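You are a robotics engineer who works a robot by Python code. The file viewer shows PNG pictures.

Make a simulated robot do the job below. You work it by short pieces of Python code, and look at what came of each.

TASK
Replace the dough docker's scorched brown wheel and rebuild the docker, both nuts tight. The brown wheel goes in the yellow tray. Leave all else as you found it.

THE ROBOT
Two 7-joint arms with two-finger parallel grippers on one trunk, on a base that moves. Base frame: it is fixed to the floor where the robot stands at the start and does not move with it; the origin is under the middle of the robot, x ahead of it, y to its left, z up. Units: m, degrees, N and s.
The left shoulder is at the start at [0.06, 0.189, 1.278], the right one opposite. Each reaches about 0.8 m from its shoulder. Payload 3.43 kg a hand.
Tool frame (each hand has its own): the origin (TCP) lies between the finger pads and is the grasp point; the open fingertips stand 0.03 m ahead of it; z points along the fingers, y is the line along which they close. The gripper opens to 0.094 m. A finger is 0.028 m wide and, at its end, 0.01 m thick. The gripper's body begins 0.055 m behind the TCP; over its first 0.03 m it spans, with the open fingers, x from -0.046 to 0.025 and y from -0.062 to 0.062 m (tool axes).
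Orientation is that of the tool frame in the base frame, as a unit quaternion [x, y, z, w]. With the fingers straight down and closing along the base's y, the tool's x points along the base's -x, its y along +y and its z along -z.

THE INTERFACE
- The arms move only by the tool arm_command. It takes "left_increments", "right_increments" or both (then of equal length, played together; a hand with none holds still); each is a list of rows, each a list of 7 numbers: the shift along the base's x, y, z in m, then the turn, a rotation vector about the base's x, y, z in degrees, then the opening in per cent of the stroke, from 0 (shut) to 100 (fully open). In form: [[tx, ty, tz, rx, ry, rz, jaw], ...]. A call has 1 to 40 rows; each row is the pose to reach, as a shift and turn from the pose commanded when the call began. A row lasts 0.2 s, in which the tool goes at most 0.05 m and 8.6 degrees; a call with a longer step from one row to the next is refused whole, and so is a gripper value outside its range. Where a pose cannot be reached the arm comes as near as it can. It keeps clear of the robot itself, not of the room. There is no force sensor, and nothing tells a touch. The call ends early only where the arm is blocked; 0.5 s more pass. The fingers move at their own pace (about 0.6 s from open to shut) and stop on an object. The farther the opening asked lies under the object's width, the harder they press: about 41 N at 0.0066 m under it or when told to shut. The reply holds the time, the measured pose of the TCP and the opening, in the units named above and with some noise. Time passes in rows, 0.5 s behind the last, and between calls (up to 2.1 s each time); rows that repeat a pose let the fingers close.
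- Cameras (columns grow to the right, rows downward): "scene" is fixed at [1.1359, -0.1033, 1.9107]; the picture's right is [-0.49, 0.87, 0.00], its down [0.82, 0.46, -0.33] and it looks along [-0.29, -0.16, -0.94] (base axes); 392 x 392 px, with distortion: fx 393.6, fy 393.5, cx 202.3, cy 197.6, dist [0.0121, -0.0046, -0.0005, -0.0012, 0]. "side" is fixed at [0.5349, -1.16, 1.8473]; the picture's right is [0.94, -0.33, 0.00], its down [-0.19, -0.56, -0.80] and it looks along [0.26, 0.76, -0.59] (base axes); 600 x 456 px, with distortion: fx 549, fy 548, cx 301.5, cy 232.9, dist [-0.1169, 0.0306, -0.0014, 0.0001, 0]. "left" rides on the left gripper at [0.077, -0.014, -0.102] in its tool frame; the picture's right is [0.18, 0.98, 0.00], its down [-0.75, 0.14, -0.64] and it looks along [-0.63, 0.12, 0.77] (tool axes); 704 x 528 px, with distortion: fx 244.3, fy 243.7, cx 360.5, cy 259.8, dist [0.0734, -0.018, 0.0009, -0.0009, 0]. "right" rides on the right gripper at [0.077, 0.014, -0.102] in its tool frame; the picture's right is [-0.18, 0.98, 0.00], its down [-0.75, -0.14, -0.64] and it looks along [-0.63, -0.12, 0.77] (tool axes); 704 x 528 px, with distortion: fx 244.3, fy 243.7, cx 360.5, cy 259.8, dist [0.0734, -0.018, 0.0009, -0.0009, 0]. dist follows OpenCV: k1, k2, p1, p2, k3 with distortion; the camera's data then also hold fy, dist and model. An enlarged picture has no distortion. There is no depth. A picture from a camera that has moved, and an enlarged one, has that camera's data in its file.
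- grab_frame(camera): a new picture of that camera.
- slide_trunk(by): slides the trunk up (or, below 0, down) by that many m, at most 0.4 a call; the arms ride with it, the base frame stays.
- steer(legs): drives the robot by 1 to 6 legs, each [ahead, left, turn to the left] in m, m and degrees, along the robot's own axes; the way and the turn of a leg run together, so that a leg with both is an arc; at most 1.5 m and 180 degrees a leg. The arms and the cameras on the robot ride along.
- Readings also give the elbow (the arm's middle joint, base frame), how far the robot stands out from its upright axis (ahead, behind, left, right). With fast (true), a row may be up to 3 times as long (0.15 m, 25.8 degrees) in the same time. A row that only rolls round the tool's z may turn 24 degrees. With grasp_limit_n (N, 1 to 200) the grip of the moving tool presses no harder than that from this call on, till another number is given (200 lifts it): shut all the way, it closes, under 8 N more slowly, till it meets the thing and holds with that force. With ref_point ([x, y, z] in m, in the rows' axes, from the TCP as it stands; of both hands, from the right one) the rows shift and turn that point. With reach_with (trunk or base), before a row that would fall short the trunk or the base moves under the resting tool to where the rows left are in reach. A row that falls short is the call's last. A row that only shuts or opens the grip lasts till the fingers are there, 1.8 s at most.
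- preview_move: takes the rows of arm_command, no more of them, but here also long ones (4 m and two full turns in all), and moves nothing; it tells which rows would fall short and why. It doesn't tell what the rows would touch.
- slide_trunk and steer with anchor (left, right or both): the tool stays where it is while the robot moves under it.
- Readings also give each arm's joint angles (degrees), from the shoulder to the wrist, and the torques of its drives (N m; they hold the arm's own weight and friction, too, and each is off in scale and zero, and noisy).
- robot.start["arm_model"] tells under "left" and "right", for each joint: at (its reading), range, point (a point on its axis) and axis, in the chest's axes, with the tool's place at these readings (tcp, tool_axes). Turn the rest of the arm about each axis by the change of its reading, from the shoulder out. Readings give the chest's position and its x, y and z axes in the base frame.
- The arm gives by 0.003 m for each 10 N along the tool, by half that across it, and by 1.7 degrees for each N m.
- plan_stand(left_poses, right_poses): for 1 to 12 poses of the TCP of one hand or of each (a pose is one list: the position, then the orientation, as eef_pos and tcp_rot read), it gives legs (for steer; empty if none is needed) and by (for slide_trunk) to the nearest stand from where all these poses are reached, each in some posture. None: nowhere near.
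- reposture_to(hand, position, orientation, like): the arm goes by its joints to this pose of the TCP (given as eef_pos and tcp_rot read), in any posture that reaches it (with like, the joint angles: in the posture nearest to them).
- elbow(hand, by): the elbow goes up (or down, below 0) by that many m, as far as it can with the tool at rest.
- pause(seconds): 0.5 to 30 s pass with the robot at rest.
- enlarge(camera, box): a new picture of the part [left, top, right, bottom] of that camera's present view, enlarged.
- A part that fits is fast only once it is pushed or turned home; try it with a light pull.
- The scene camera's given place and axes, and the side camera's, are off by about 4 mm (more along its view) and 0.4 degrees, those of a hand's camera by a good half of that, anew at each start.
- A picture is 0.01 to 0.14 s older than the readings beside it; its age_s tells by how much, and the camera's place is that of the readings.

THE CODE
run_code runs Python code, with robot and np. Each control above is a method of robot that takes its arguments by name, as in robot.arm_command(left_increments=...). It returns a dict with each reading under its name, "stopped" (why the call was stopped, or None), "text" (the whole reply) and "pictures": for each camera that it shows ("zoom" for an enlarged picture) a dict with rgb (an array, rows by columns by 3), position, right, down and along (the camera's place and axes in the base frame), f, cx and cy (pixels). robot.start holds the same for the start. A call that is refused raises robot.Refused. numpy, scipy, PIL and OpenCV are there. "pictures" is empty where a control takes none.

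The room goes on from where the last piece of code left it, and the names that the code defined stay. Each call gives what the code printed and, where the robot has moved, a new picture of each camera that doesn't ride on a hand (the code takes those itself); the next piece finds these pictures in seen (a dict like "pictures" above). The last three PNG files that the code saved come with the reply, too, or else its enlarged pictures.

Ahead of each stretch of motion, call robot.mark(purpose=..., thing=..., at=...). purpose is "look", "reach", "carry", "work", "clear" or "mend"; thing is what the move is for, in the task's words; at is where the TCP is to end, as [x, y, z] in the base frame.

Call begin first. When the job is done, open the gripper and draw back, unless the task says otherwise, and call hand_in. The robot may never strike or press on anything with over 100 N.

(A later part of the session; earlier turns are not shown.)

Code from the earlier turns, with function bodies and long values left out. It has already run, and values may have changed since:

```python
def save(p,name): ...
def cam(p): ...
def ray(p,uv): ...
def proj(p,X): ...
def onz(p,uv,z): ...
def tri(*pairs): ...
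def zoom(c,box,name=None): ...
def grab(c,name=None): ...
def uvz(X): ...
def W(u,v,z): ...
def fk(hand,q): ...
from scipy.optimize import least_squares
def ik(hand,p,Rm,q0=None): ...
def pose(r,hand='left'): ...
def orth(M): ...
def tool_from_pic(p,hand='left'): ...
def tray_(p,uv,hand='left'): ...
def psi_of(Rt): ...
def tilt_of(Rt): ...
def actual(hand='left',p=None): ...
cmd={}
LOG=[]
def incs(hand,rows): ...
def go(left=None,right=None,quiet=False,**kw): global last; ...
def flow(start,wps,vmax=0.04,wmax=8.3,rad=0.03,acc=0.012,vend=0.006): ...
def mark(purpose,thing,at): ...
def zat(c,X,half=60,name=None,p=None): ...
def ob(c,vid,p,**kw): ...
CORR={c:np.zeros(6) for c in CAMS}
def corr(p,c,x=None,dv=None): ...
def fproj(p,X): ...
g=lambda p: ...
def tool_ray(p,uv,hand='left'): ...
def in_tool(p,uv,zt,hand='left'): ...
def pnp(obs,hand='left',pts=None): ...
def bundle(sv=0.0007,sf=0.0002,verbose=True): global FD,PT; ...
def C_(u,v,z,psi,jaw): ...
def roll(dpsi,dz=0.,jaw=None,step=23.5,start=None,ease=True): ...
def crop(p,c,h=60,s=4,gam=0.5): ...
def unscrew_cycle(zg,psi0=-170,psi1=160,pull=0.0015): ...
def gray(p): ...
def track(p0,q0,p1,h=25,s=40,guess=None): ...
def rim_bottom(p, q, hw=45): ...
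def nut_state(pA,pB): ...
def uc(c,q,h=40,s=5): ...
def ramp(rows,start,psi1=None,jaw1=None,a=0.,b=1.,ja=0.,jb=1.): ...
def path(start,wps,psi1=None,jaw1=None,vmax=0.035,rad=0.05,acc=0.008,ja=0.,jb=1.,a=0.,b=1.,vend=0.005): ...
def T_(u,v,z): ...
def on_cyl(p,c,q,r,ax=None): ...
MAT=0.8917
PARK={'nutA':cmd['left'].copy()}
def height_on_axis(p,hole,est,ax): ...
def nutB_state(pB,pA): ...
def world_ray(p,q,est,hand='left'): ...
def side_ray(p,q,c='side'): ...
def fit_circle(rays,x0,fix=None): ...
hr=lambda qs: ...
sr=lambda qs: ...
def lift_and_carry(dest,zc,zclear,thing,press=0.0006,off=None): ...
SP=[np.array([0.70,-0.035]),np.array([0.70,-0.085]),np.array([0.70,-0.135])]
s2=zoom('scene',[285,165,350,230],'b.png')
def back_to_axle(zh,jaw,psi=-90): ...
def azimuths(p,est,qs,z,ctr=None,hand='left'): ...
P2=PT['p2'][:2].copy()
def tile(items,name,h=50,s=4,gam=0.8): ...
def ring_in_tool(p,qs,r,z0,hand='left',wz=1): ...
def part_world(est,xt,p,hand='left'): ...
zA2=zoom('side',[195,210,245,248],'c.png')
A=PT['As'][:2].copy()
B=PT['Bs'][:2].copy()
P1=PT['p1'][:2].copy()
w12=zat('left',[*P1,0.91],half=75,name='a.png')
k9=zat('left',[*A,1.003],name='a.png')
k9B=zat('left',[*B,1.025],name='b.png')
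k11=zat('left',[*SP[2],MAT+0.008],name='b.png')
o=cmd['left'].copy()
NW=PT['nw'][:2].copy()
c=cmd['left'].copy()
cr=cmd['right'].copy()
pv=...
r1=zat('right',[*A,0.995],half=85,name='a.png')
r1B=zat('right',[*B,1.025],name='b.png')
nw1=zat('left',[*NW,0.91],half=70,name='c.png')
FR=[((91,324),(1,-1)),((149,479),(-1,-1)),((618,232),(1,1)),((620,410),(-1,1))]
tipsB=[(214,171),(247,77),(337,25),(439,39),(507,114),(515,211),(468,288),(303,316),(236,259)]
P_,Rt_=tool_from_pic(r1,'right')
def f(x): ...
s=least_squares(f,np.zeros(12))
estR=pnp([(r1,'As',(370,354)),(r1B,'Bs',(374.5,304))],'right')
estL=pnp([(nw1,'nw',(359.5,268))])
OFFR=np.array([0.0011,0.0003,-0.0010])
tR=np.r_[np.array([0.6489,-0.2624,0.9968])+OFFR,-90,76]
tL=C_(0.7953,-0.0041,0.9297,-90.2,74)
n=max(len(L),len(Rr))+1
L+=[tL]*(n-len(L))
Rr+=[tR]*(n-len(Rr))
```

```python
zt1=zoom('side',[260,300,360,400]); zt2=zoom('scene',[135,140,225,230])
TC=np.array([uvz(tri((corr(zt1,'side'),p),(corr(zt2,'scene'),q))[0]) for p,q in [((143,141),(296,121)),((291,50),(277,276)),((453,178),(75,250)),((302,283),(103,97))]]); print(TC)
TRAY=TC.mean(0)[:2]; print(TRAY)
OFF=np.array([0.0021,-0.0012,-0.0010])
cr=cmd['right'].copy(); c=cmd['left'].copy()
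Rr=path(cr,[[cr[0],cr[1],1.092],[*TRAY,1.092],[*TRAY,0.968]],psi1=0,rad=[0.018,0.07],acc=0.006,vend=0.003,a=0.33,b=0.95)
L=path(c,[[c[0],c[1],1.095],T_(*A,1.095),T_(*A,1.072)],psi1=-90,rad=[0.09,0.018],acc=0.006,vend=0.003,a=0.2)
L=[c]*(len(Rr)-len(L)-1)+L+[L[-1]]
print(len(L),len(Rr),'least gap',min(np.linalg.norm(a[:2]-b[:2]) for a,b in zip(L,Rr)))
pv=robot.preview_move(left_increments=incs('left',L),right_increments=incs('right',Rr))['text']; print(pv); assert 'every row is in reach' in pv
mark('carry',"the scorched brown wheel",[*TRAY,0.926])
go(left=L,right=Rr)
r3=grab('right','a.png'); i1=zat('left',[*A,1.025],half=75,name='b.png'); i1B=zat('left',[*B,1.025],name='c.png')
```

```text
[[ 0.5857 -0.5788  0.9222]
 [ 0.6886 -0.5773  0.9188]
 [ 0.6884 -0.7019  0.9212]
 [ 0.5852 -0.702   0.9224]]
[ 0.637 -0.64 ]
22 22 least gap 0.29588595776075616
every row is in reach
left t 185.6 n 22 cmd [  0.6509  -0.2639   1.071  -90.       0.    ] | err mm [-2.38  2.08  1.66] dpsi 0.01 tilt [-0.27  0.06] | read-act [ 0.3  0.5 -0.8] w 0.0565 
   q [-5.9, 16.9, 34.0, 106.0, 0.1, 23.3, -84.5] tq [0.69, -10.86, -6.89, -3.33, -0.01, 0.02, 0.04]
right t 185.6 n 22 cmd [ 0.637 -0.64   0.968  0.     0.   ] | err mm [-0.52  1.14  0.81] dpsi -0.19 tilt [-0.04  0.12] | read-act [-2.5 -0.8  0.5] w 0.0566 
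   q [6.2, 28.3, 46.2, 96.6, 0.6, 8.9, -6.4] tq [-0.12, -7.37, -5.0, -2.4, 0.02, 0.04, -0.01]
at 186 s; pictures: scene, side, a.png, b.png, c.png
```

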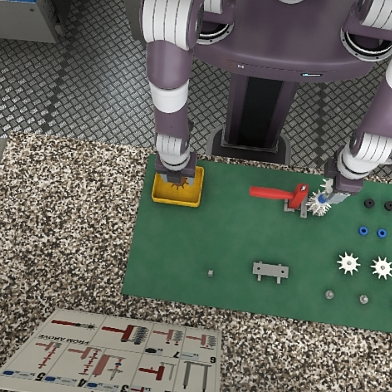

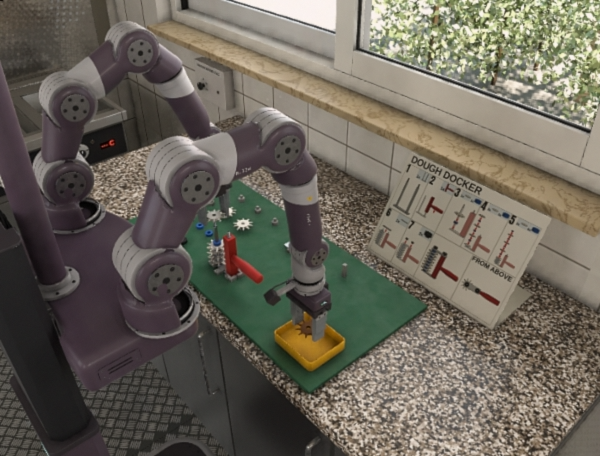

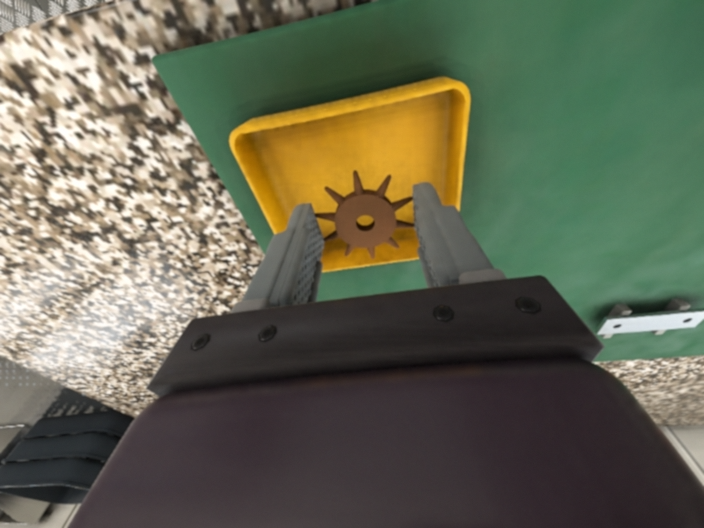

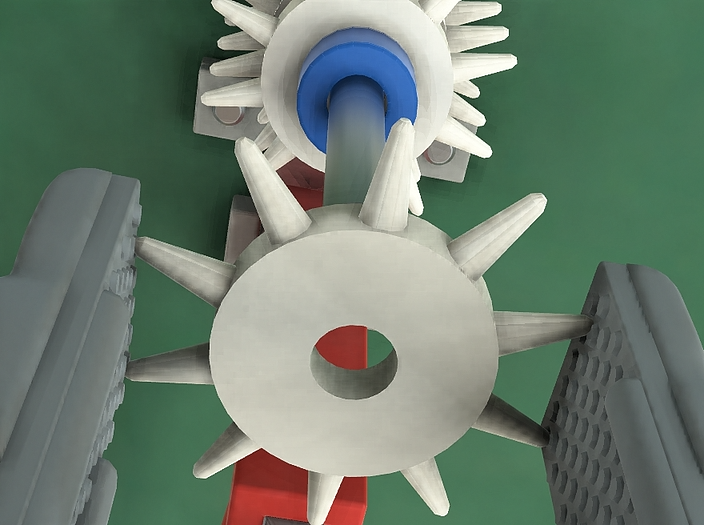

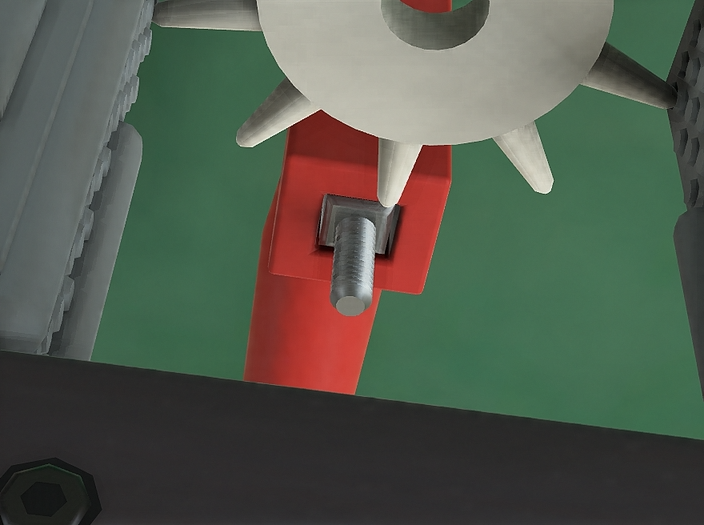

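```python
print('tray rim',[uvz(onz(corr(r3,'right'),q,0.921)) for q in [(231,138),(243,128),(469,92),(456,80),(330,270),(410,260),(272,228),(462,190)]])
obs=[(i1B,'Bs',(350,305.5)),(i1,'bolt',(229,112))]
est=pnp(obs); print(est,'cmd-true',cmd['left'][:3]-est[0])
print(pnp(obs[:1]))
print('lower spacer',fit_circle([world_ray(i1,q,est) for q in [(297,95),(417,100),(358,42),(316,57),(400,60),(313,138)]],[*A,0.9675,0.011],[1,1,1e4,1e5]))
hub=ring_in_tool(i1,[(209,345),(498,358),(355,230),(350,476),(250,266),(457,268),(250,438),(455,443)],0.0178,0.020); print('hub',hub)
hole=ring_in_tool(i1,[(310,362),(398,362),(354,325),(354,399)],0.0054,0.0202,wz=1e5); print('hole',hole)
Xw=part_world(est,[hole[0][0],hole[0][1],0.028],i1); d=A-Xw[:2]; print(Xw,d)
```

```text
tray rim [array([ 0.5864, -0.7036,  0.921 ]), array([ 0.583 , -0.6948,  0.921 ]), array([ 0.5889, -0.5783,  0.921 ]), array([ 0.5829, -0.5849,  0.921 ]), array([ 0.6908, -0.677 ,  0.921 ]), array([ 0.6921, -0.6122,  0.921 ]), array([ 0.6443, -0.7063,  0.921 ]), array([ 0.6401, -0.5771,  0.921 ])]
(array([ 0.6492, -0.2618,  1.0734]), np.float64(-89.92378429381267), array([-0.5032,  0.0297]), 1.157323570580816) cmd-true [ 0.0018 -0.0021 -0.0024]
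(array([ 0.6493, -0.2621,  1.0731]), np.float64(-89.98163053476846), array([-0.2603,  0.0493]), 0.10335575125461552)
lower spacer (array([ 0.649 , -0.2617,  0.9675,  0.011 ]), 0.26)
hub (array([ 0.0004, -0.0002,  0.0187,  0.0178]), 0.1)
hole (array([-0.0005, -0.    ,  0.0202,  0.0054]), 0.07)
[ 0.649  -0.2623  1.0454] [-0.0002 -0.0004]
at 186 s; pictures: none, as the robot has not moved
```

```python
cr=cmd['right'].copy(); e=np.r_[0.638,-0.6405,0.9243,0,0]
go(right=flow(cr,[e],vmax=0.014,acc=0.004,vend=0.002))
r4=zat('right',[*TRAY,0.90],half=110,name='a.png')
mark('clear',"the scorched brown wheel",[0.62,-0.67,1.06])
o=e.copy(); o[4]=71
rows=path(o,[[e[0],e[1],1.02],[0.62,-0.67,1.06]],rad=0.04,jaw1=100,ja=0.6,jb=1.0)
go(right=[o]+rows)
zt=zoom('scene',[135,140,225,230],'b.png')
```

```text
right t 187.1 n 6 cmd [ 0.638  -0.6405  0.9243  0.      0.    ] | err mm [-2.03  0.49  1.69] dpsi -0.10 tilt [-0.    0.04] | read-act [ 1.3  0.2 -2.2] w 0.0566 
   q [6.3, 36.4, 47.7, 90.8, 0.4, 5.0, -6.3] tq [-0.35, -7.21, -4.15, -1.28, -0.1, 0.11, 0.23]
right t 189.5 n 9 cmd [  0.62  -0.67   1.06   0.   100.  ] | err mm [-0.29  0.85  1.08] dpsi -0.08 tilt [-0.    0.07] | read-act [-1.  -0.9 -0.3] w 0.0938 
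   q [12.2, 12.1, 41.0, 107.9, 0.3, 18.9, -12.2] tq [-0.64, -6.09, -5.32, -3.61, -0.05, 0.09, 0.04]
at 190 s; pictures: scene, side, a.png, b.png
```

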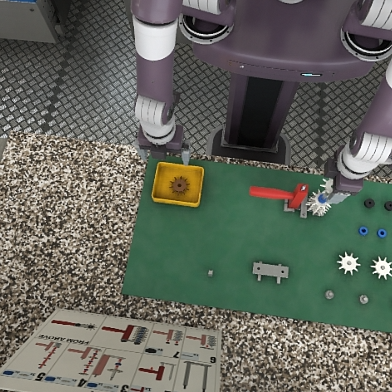

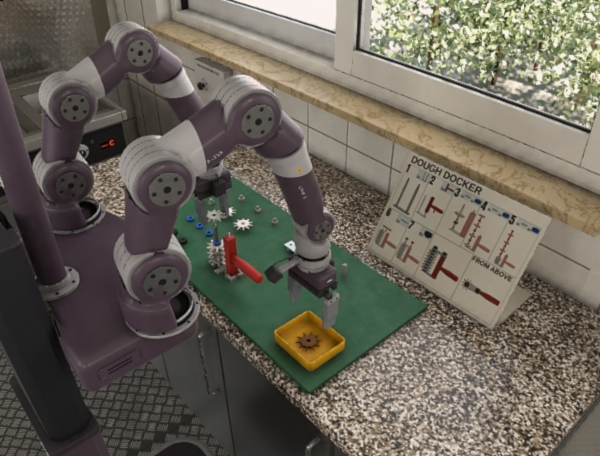

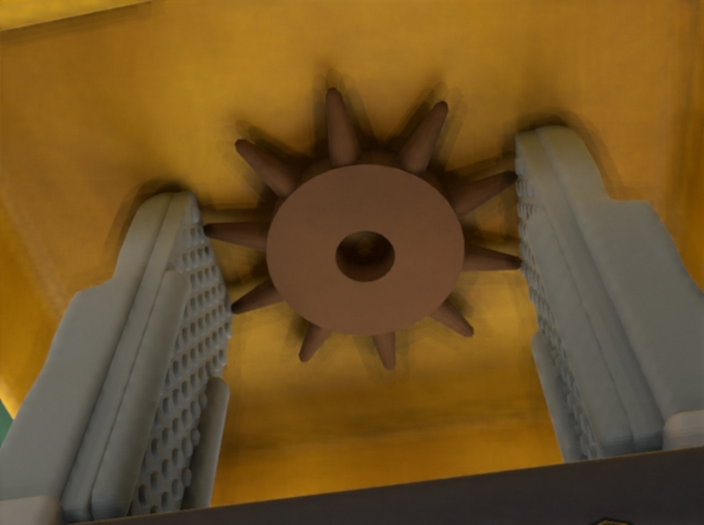

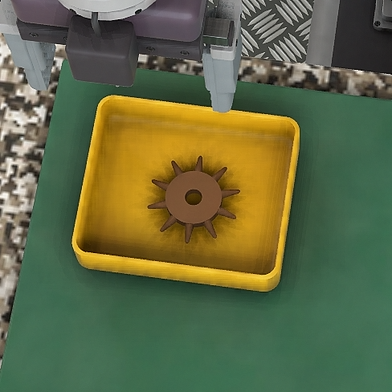

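```python
mark('carry',"the new white wheel",[*A,0.9955])
c=cmd['left'].copy(); e=c+[-0.0001,-0.0002,0,0,0]; e[2]=1.0495
go(left=flow(c,[e],vmax=0.008,acc=0.003,vend=0.002))
i2=zat('left',[*A,1.03],name='a.png')
tile([(i2,[*A,1.032])],'b.png',h=70,s=4)
```

```text
left t 190.8 n 5 cmd [  0.6508  -0.2641   1.0495 -90.       0.    ] | err mm [-2.93  1.72 -0.05] dpsi 0.02 tilt [0.06 0.12] | read-act [0.3 0.6 0.6] w 0.0565 
   q [-5.8, 19.6, 35.8, 104.9, -0.2, 19.5, -84.2] tq [0.38, -11.59, -6.8, -2.72, -0.03, 0.05, -0.01]
centre (358, 275)
at 191 s; pictures: scene, side, a.png, b.png
```

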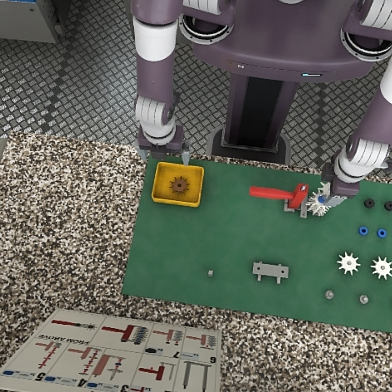

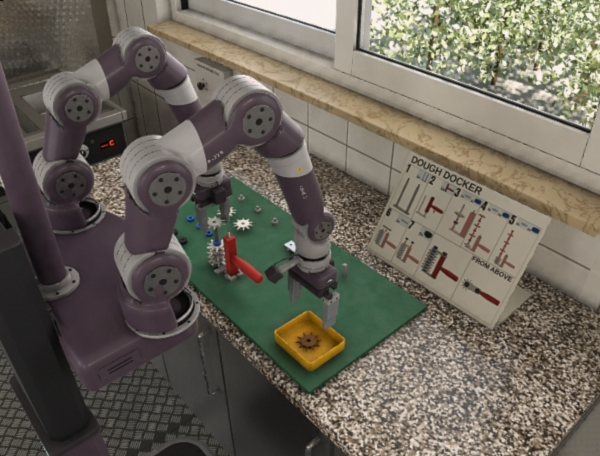

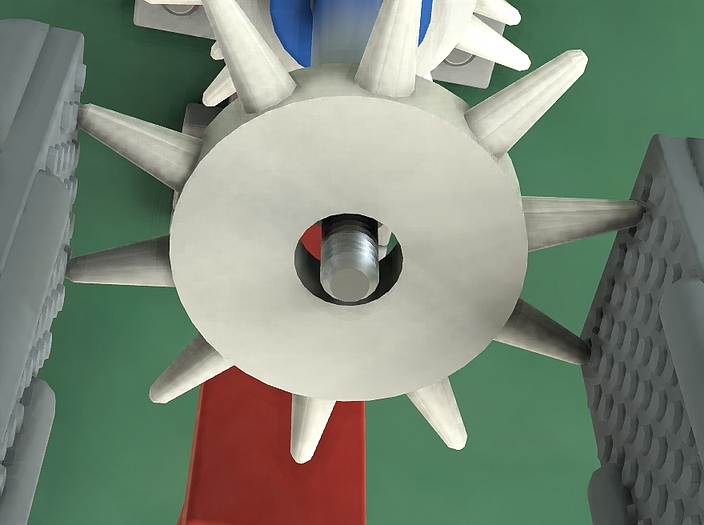

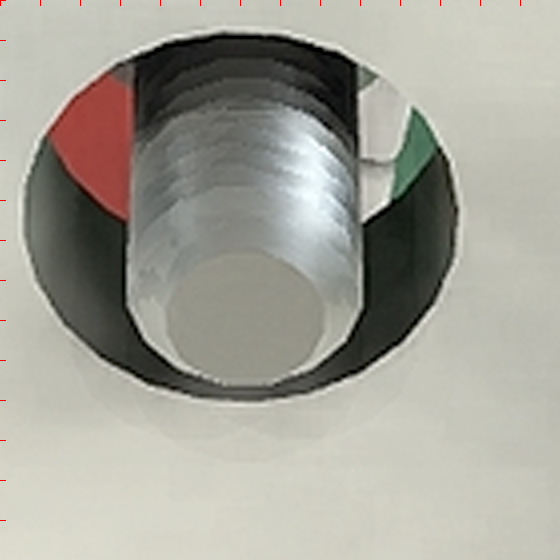

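```python
def slide_down(zcmd,d=(0,0)):
    c=cmd['left'].copy(); c[:2]+=d; rows=[c+[0,0,-dz,0,0] for dz in (0.002,0.005,0.009) if c[2]-dz>zcmd+0.002]
    e=c.copy(); e[2]=zcmd
    return rows+flow(rows[-1],[e],vmax=0.011,acc=0.003,vend=0.003)+[e]
go(left=slide_down(0.9945))
i3=zat('left',[*A,0.985],half=75,name='a.png'); s1=zoom('side',[190,212,250,257],'b.png')
```

```text
left t 193.1 n 11 cmd [  0.6508  -0.2641   0.9945 -90.       0.    ] | err mm [-3.69  2.23  0.  ] dpsi -0.01 tilt [0.14 0.1 ] | read-act [ 0.6  0.2 -0.4] w 0.0565 
   q [-5.8, 28.0, 39.3, 100.1, -0.3, 12.4, -84.2] tq [0.71, -12.36, -6.43, -2.3, -0.1, 0.09, 0.04]
at 193 s; pictures: scene, side, a.png, b.png
```

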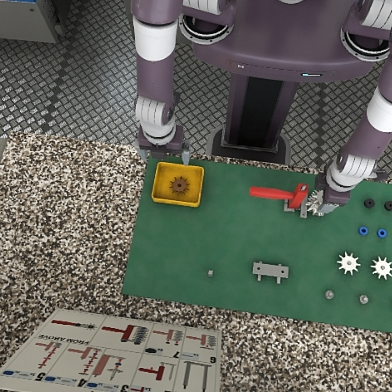

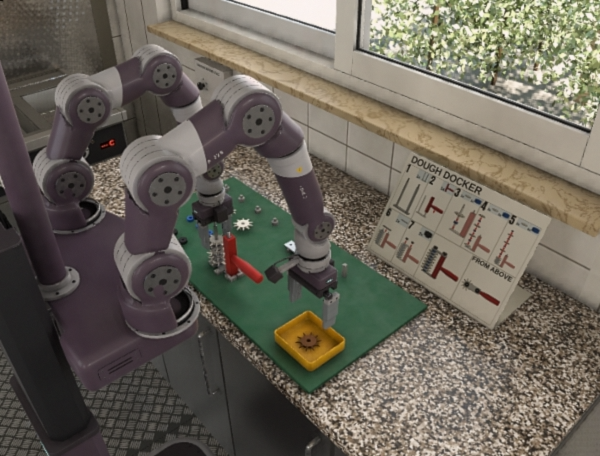

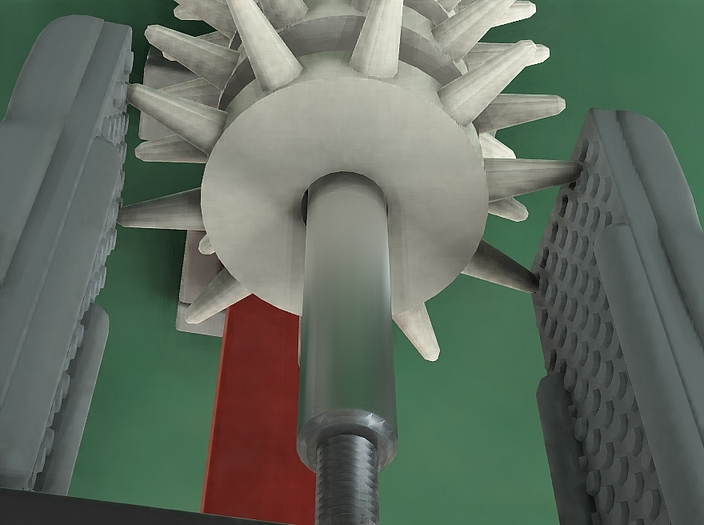

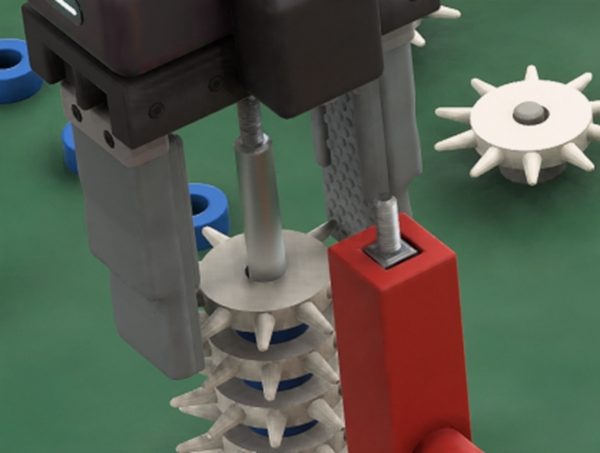

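```python
def fetch(key,thing,jaw_rel,jaw,force,zup=1.075,psi=None):
    """let go on the axle, rise, cross to the parked part and close on it"""
    c=cmd['left'].copy(); mark('clear',THING[0],[*A,zup]); o=c.copy(); o[4]=jaw_rel
    go(left=[o],quiet=True)
    t=PARK[key].copy(); t[4]=jaw
    if psi is not None: t[3]=psi
    mark('reach',thing,t[:3]-OFF); THING[0]=thing
    rows=path(o,[[o[0],o[1],zup+0.018],[t[0],t[1],zup+0.018],t[:3]],jaw1=jaw,psi1=t[3],rad=[0.018,0.07],ja=0.4,jb=0.7,acc=0.007,vend=0.003,a=0.2,b=0.85)
    return go(left=rows+[t,np.r_[t[:4],0]],grasp_limit_n=force)
THING=["the new white wheel"]
r=fetch('s3',"the third spacer",72,38,30,zup=1.068)
j1=zat('left',[*SP[2],MAT+0.008],name='a.png')
ref_s=ring_in_tool(k11,[(320,241),(426,241),(374,195),(372,287)],0.0054,0.0238,wz=1e5); print('k11 hole',ref_s)
def spacer_in_hand(p):
    q,m=track(k11,(373,241),p,70,30); return in_tool(p,q,0.0238),round(m,2)
print(spacer_in_hand(k11),spacer_in_hand(j1))
```

```text
left t 198.2 n 17 cmd [  0.7024  -0.1368   0.9221 -90.       0.    ] | err mm [-2.66  1.55  1.  ] dpsi -0.03 tilt [-0.08  0.14] | read-act [ 0.   0.9 -0.4] w 0.0209 
   q [13.8, 48.2, 34.7, 80.8, -0.5, 16.2, -103.7] tq [0.48, -14.82, -7.14, -2.63, 0.04, 0.04, 0.0]
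k11 hole (array([ 0.0001, -0.0001,  0.0238,  0.0054]), 0.07)
(array([ 0.0002, -0.0001,  0.0238]), 1.0) (array([-0.0001,  0.0001,  0.0238]), 0.98)
at 198 s; pictures: scene, side, a.png
```

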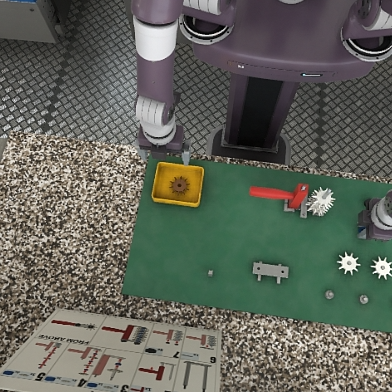

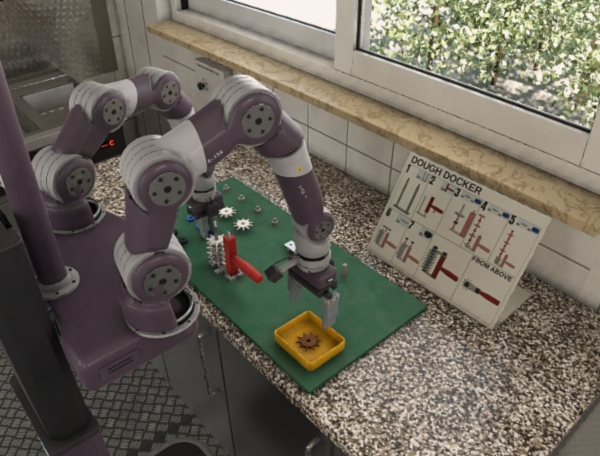

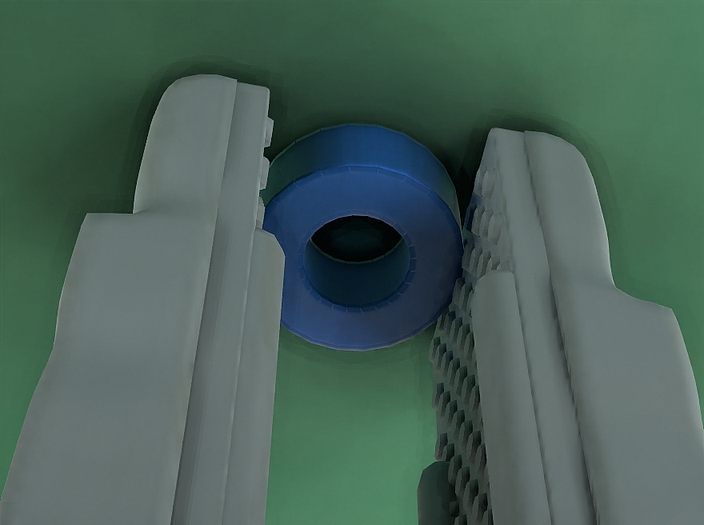

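```python
AXC=np.array([0.6508,-0.2641])   # command that puts the tool axis on the axle
def to_axle(xt,zb,zfinal,psi=-90):
    """xt: the part's centre in the hand, zb: its underside in the hand"""
    c=cmd['left'].copy(); mark('carry',THING[0],[*A,zfinal])
    t=AXC-np.array([xt[1],xt[0]]); zh=1.0346+zb+0.007-0.0008
    rows=path(c,[[c[0],c[1],zh+0.025],[*t,zh+0.025],[*t,zh]],psi1=psi,rad=[0.07,0.02],acc=0.006,vend=0.004,a=0.15,b=0.9)
    e=np.r_[t,1.0225+zb-0.0008,psi,c[4]]
    return go(left=rows+flow(rows[-1],[e],vmax=0.006,acc=0.003,vend=0.004))
xt,_=spacer_in_hand(j1)
to_axle(xt,0.0316,1.007)
j2=zat('left',[*A,1.03]); tile([(j2,[*A,1.032])],'b.png',h=70,s=4)
```

```text
left t 202.2 n 18 cmd [  0.6507  -0.264    1.0533 -90.       0.    ] | err mm [-2.65  1.52 -1.07] dpsi -0.14 tilt [-0.09  0.11] | read-act [0.2 1.1 0.3] w 0.0209 
   q [-5.8, 19.0, 36.2, 104.5, -0.4, 20.3, -84.1] tq [0.74, -11.52, -6.64, -2.74, -0.05, -0.01, 0.05]
centre (357, 270)
at 202 s; pictures: scene, side, b.png
```

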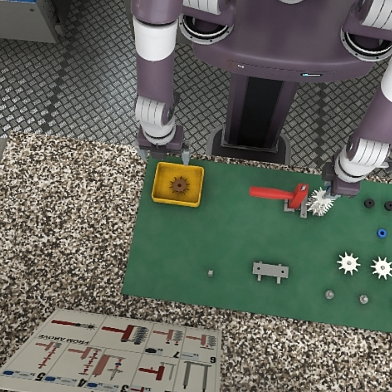

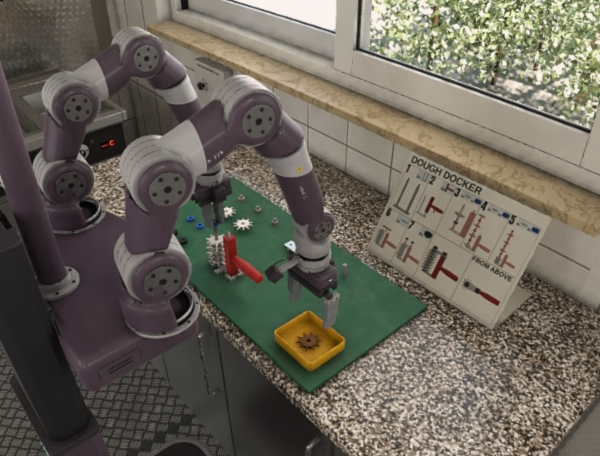

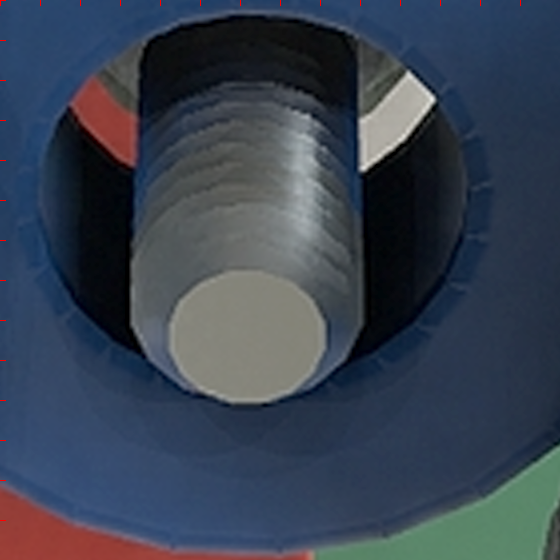

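```python
e9=pnp([(k9,'As',(358.5,399)),(k9B,'Bs',(350,320))])
o,v=world_ray(k9B,(360,207),e9); PT_extra={'post':o+v*(1.0185-o[2])/v[2]}; print(PT_extra)
def locate(pA,qA):
    pB=zat('left',[*B,1.02]); pts=dict(PT,**PT_extra)
    g_=proj(corr(pB,'left'),W(*pts['post']))[0]
    q,m=track(k9B,(360,207),pB,(55,16),30,guess=g_)
    est=pnp([(pA,'As',qA),(pB,'post',q)],pts=pts); return est,round(m,2)
def centring(p,c,tip,hole,zt,h=70,s=4):
    qA=uc(c,tip,h,s); est,m=locate(p,qA)
    xs=in_tool(p,qA,est[0][2]-PT['As'][2]); xh=in_tool(p,uc(c,hole,h,s),zt)
    d=np.array([xs[1]-xh[1],xs[0]-xh[0]]); print('est',est,m,'cmd-true',cmd['left'][:3]-est[0],'stud',xs,'bore',xh,'shift u,v',d); return d,est
d,est=centring(j2,(357,270),(247,336),(253,199),0.0238)
```

```text
{'post': array([ 0.6486, -0.3188,  1.0185])}
est (array([ 0.6489, -0.2621,  1.0527]), np.float64(-90.1557298651015), array([-0.0927,  0.0804]), 0.2965089333331105) 0.79 cmd-true [ 0.0019 -0.0019  0.0006] stud [-0.0006 -0.      0.0182] bore [-0.0001  0.      0.0238] shift u,v [-0.     -0.0005]
at 202 s; pictures: 466_zoom.png
```

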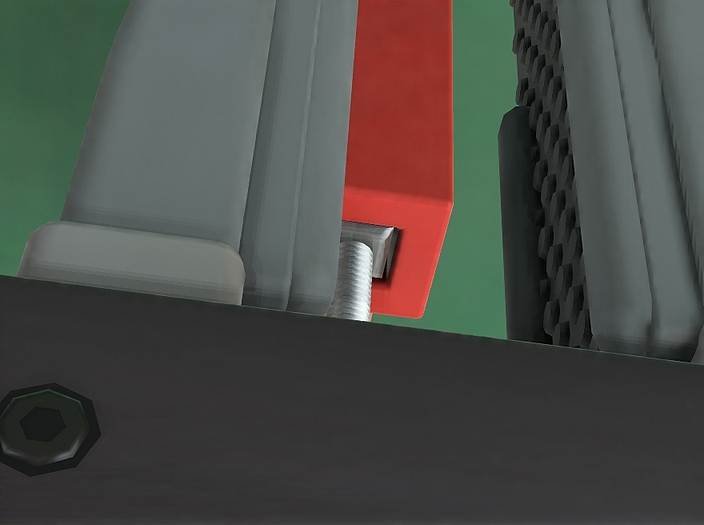

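```python
o,v=world_ray(k9B,(388,212),e9); PT_extra={'post':o+v*(1.018-o[2])/v[2]}
def locate(pA,qA):
    pB=zat('left',[*B,1.02]); pts=dict(PT,**PT_extra)
    g_=proj(corr(pB,'left'),W(*pts['post']))[0]
    q,m=track(k9B,(388,212),pB,(24,16),30,guess=g_)
    est=pnp([(pA,'As',qA),(pB,'post',q)],pts=pts); return est,round(m,2)
d,est=centring(j2,(357,270),(247,336),(253,199),0.0238)
assert np.abs(d).max()<0.0013
r=go(left=slide_down(1.0064,d))
s1=zoom('side',[195,215,245,253],'b.png')
```

```text
est (array([ 0.6489, -0.2622,  1.0526]), np.float64(-90.11116771150607), array([-0.0781,  0.0865]), 0.23948849705581193) 0.91 cmd-true [ 0.0018 -0.0018  0.0007] stud [-0.0005 -0.      0.018 ] bore [-0.0001  0.      0.0238] shift u,v [-0.0001 -0.0004]
left t 204.3 n 10 cmd [  0.6506  -0.2644   1.0064 -90.       0.    ] | err mm [-3.9   0.97 -0.25] dpsi -0.08 tilt [0.01 0.12] | read-act [0.8 2.1 0.3] w 0.0209 
   q [-6.0, 25.9, 39.3, 100.8, -0.3, 14.0, -84.1] tq [1.19, -11.04, -6.62, -2.31, -0.06, 0.31, 0.02]
at 204 s; pictures: scene, side, b.png
```

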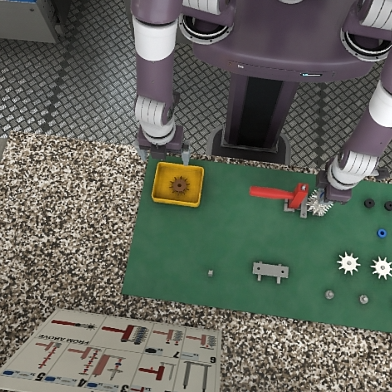

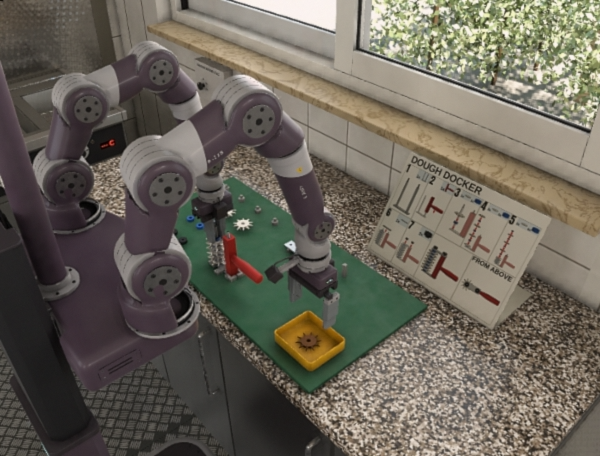

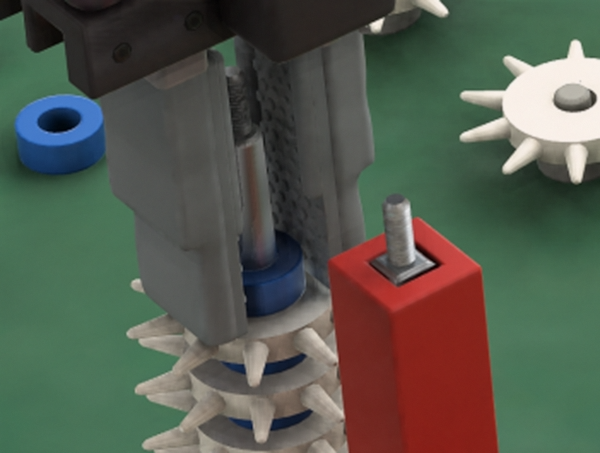

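```python
r=fetch('w6',"the second white wheel",38,72,20,zup=1.068)
j3=zat('left',[*P1,0.91],half=75,name='a.png')
ref_w=ring_in_tool(w12,[(319,271),(405,271),(362,234),(362,308)],0.0054,0.0202,wz=1e5); print('w12 hole',ref_w)
def wheel_in_hand(p):
    q,m=track(w12,(362,160),p,(135,42),30); return in_tool(p,q+[0,111],0.0202),round(m,2)
print(wheel_in_hand(w12),wheel_in_hand(j3))
zA3=zoom('side',[195,210,245,248],'b.png'); zC3=zoom('scene',[285,165,350,230],'c.png')
def stud_shift():
    a=zoom('side',[195,210,245,248]); b=zoom('scene',[285,165,350,230]); out=[]
    for qs,qc in [((237,138),(277,147)),((401,264),(118,130))]:
        t1,m1=track(zA2,qs,a,(14,18),20); t2,m2=track(s2,qc,b,11,15)
        out.append((((uvz(tri((a,t1),(b,t2))[0])-uvz(tri((zA2,qs),(s2,qc))[0]))*1000).round(2),(t1-qs).round(1),(t2-qc).round(1),round(m1,2),round(m2,2)))
    return out
for x in stud_shift(): print(x)
```

```text
left t 209.5 n 17 cmd [  0.7973  -0.1767   0.9292 -90.       0.    ] | err mm [-2.45  1.74  0.6 ] dpsi 0.13 tilt [-0.04 -0.16] | read-act [-0.2  1.  -0.5] w 0.0564 
   q [6.4, 60.3, 25.8, 60.6, 0.1, 33.2, -96.6] tq [0.45, -17.51, -8.35, -3.79, 0.02, 0.03, 0.02]
w12 hole (array([-0.0002, -0.0002,  0.0202,  0.0054]), 0.04)
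(array([-0.0001, -0.0003,  0.0202]), 1.0) (array([ 0.0005, -0.0004,  0.0202]), 0.96)
(array([ 0.4 , -3.75,  0.5 ]), array([-0.4, -0.7]), array([-15. ,   3.6]), 0.86, 0.4)
(array([-0.17, -0.05, -0.1 ]), array([0.1, 1.1]), array([ 0.1, -0.5]), 0.75, 0.93)
at 209 s; pictures: scene, side, a.png, b.png, c.png
```

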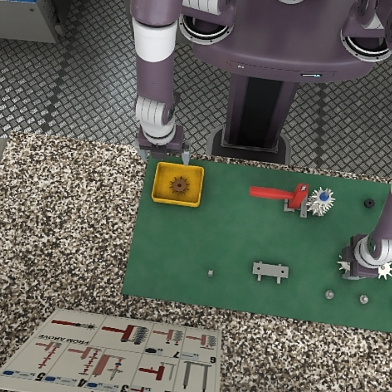

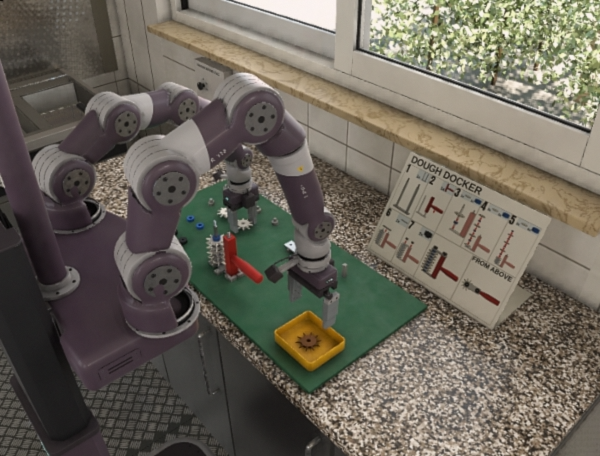

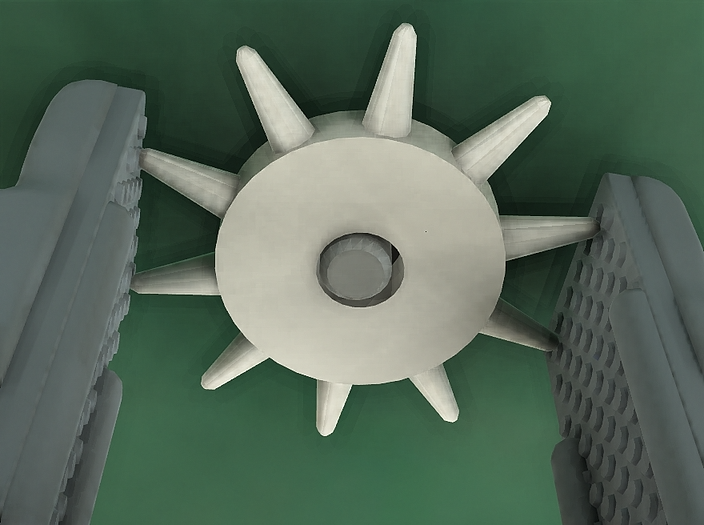

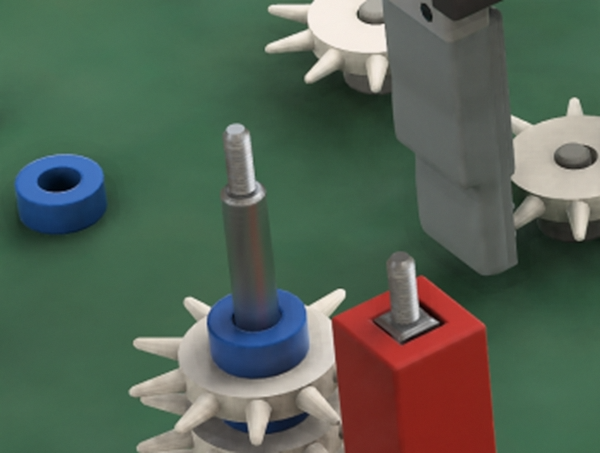

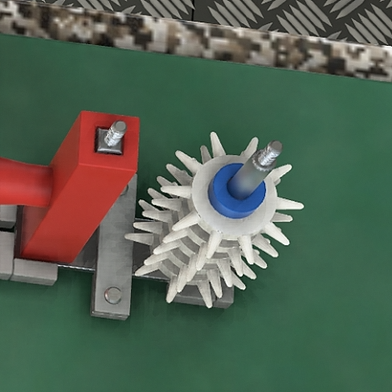

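```python
xt,_=wheel_in_hand(j3); xt[1]=-0.0001
to_axle(xt,0.0282,1.0117)
j4=zat('left',[*A,1.03]); tile([(j4,[*A,1.032])],'b.png',h=70,s=4)
```

```text
left t 213.4 n 18 cmd [  0.6509  -0.2646   1.0499 -90.       0.    ] | err mm [-2.95  1.14 -0.25] dpsi 0.15 tilt [-0.04  0.03] | read-act [-0.1  2.2  2. ] w 0.0564 
   q [-5.9, 17.2, 39.9, 102.1, 0.1, 20.8, -84.3] tq [0.76, -11.48, -6.64, -2.66, 0.06, -0.02, -0.03]
centre (360, 270)
at 213 s; pictures: scene, side, b.png
```

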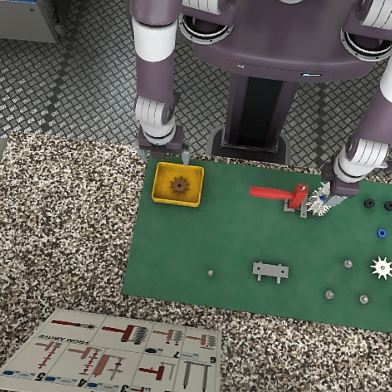

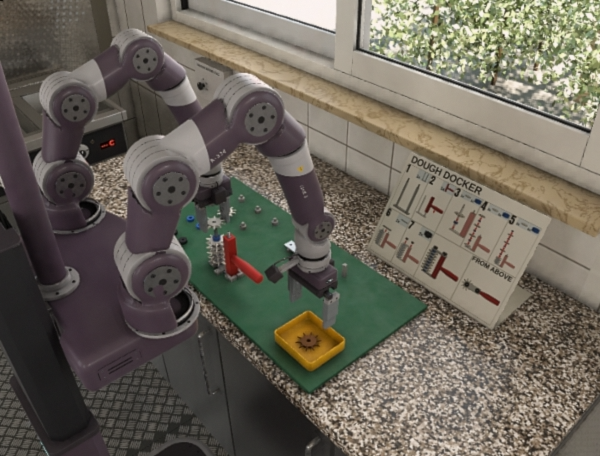

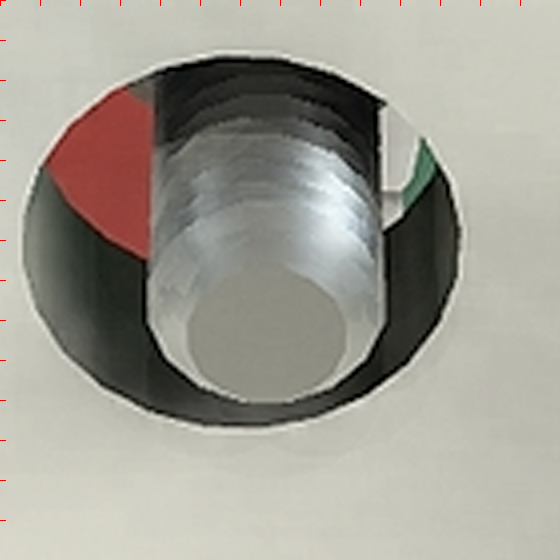

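```python
d,est=centring(j4,(360,270),(267,334),(242,241),0.0202)
assert np.abs(d).max()<0.0013
r=go(left=slide_down(1.0109,d))
s1=zoom('side',[195,215,245,253],'b.png')
assert abs(LOG[-1]['act'][2]-1.0117)<0.003
r=fetch('s2',"the second spacer",72,38,30,zup=1.068)
j5=zat('left',[*SP[1],MAT+0.008]); xt,m=spacer_in_hand(j5); print(xt,m)
assert m>0.85 and 0.0195<r['left_grip_width']<0.0225
AXC=np.array([0.6510,-0.2643]); xt[1]=0
zA3=zoom('side',[195,210,245,248],'a.png')
to_axle(xt,0.0316,1.023)
j6=zat('left',[*A,1.03]); tile([(j6,[*A,1.032])],'c.png',h=70,s=4)
```

```text
est (array([ 0.6483, -0.2633,  1.0501]), np.float64(-89.82672069960513), array([-0.0275,  0.0046]), 0.2674894220540908) 0.91 cmd-true [ 0.0026 -0.0013 -0.0002] stud [0.0006 0.0006 0.0156] bore [0.0002 0.     0.0202] shift u,v [0.0006 0.0004]
left t 215.3 n 9 cmd [  0.6515  -0.2642   1.0109 -90.       0.    ] | err mm [-2.34  1.67  1.52] dpsi 0.11 tilt [-0.1  -0.11] | read-act [ 0.1  0.7 -0. ] w 0.0564 
   q [-5.8, 23.4, 42.2, 98.5, 0.4, 15.9, -84.8] tq [1.16, -12.53, -6.97, -2.82, -0.1, -0.19, -0.01]
left t 221.2 n 18 cmd [  0.7024  -0.0868   0.9221 -90.       0.    ] | err mm [-2.33  0.96  1.16] dpsi -0.11 tilt [-0.36  0.11] | read-act [0.2 1.4 0. ] w 0.021 
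   q [20.5, 48.9, 36.0, 75.1, -0.5, 20.1, -110.3] tq [0.38, -15.52, -7.02, -2.87, 0.08, 0.04, -0.03]
[-0.0006  0.      0.0238] 0.98
left t 225.4 n 19 cmd [  0.651   -0.2637   1.0533 -90.       0.    ] | err mm [-1.77  0.01  0.47] dpsi 0.12 tilt [0.06 0.11] | read-act [-1.1  2.   1. ] w 0.021 
   q [-6.0, 16.8, 39.5, 102.2, -0.1, 21.4, -84.1] tq [0.29, -11.05, -7.19, -3.12, 0.04, -0.03, 0.04]
centre (359, 273)
at 225 s; pictures: scene, side, b.png, a.png, c.png
```

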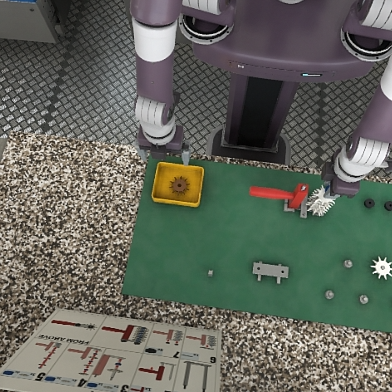

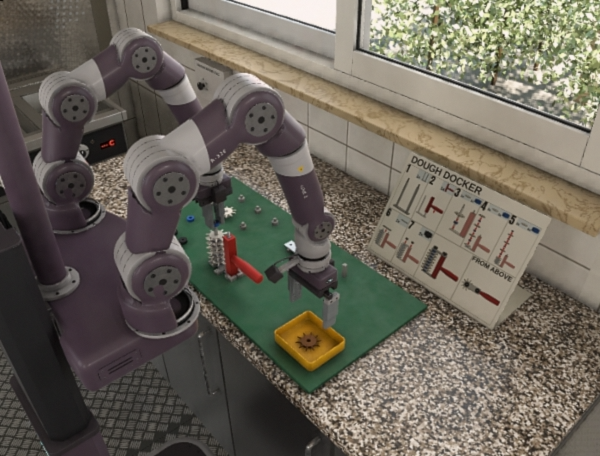

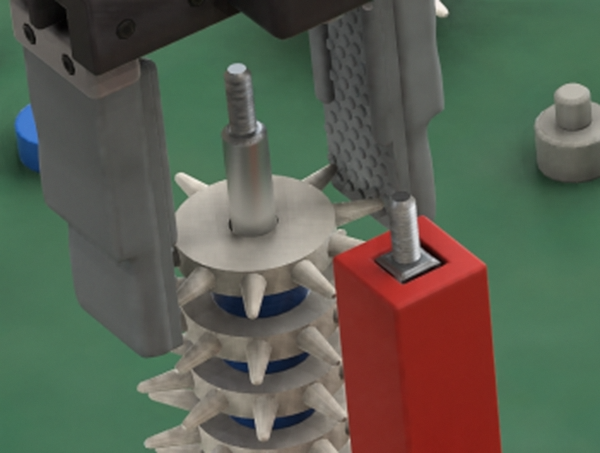

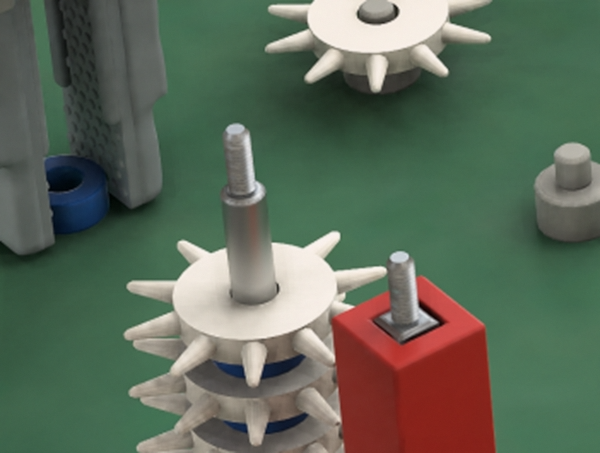

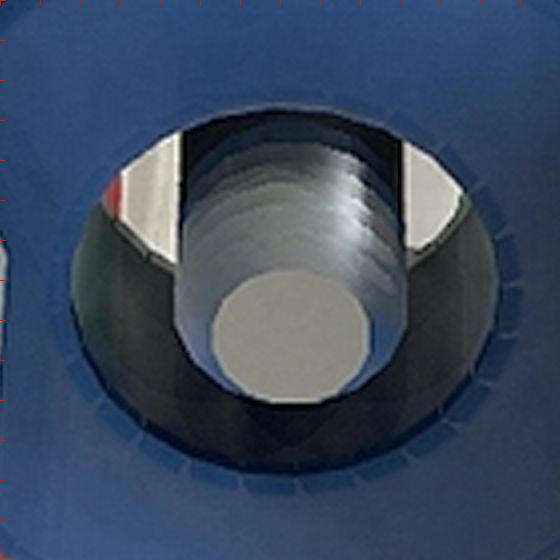

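```python
d,est=centring(j6,(359,273),(290,335),(284,288),0.0238)
assert np.abs(d).max()<0.0018
d=d*0.8
zc=cmd['left'][2]-(est[0][2]-(0.9915+0.0318))-0.0005; print(zc)
r=go(left=slide_down(zc,d))
s1=zoom('side',[195,210,245,248],'b.png')
assert abs(LOG[-1]['act'][2]-1.023)<0.003
r=fetch('w7',"the top white wheel",38,72,20,zup=1.068)
j7=zat('left',[*P2,0.91],half=75); xt,m=wheel_in_hand(j7); print(xt,m)
assert m>0.85 and 0.055<r['left_grip_width']<0.058
AXC=np.array([0.6511,-0.2639]); xt[1]=0
zA3=zoom('side',[195,210,245,248],'a.png')
to_axle(xt,0.0282,1.0277)
j8=zat('left',[*A,1.03]); tile([(j8,[*A,1.032])],'c.png',h=70,s=4)
```

```text
est (array([ 0.649 , -0.2636,  1.0541]), np.float64(-89.88099940204444), array([0.0602, 0.0915]), 0.14843616452576067) 0.91 cmd-true [ 0.002  -0.0001 -0.0008] stud [ 0.0009 -0.0002  0.0195] bore [-0.0004 -0.0001  0.0238] shift u,v [-0.0001  0.0013]
1.0220297420631461
left t 227.0 n 8 cmd [  0.6509  -0.2627   1.022  -90.       0.    ] | err mm [-3.17  0.19  0.13] dpsi 0.04 tilt [ 0.04 -0.04] | read-act [1.  1.3 1.2] w 0.021 
   q [-5.7, 21.4, 41.7, 99.8, 0.1, 17.1, -84.6] tq [0.98, -12.03, -6.62, -2.15, 0.01, 0.05, -0.03]
left t 232.3 n 18 cmd [  0.7971  -0.0911   0.9292 -90.       0.    ] | err mm [-0.63  0.76  1.17] dpsi -0.08 tilt [-0.11 -0.07] | read-act [-0.8  1.1 -0.2] w 0.0564 
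   q [16.3, 64.1, 23.0, 55.6, 0.1, 37.3, -106.8] tq [0.72, -17.57, -8.57, -4.36, 0.02, 0.08, -0.03]
[ 0.0004 -0.0002  0.0202] 0.97
left t 236.6 n 20 cmd [  0.6511  -0.2643   1.0499 -90.       0.    ] | err mm [-2.62  0.59 -0.23] dpsi -0.08 tilt [-0.1   0.08] | read-act [ 0.9 -0.2  1. ] w 0.0564 
   q [-6.1, 17.3, 40.1, 101.5, 0.2, 21.1, -84.4] tq [0.64, -11.52, -6.77, -2.82, 0.0, -0.01, 0.03]
centre (361, 273)
at 237 s; pictures: scene, side, b.png, a.png, c.png
```

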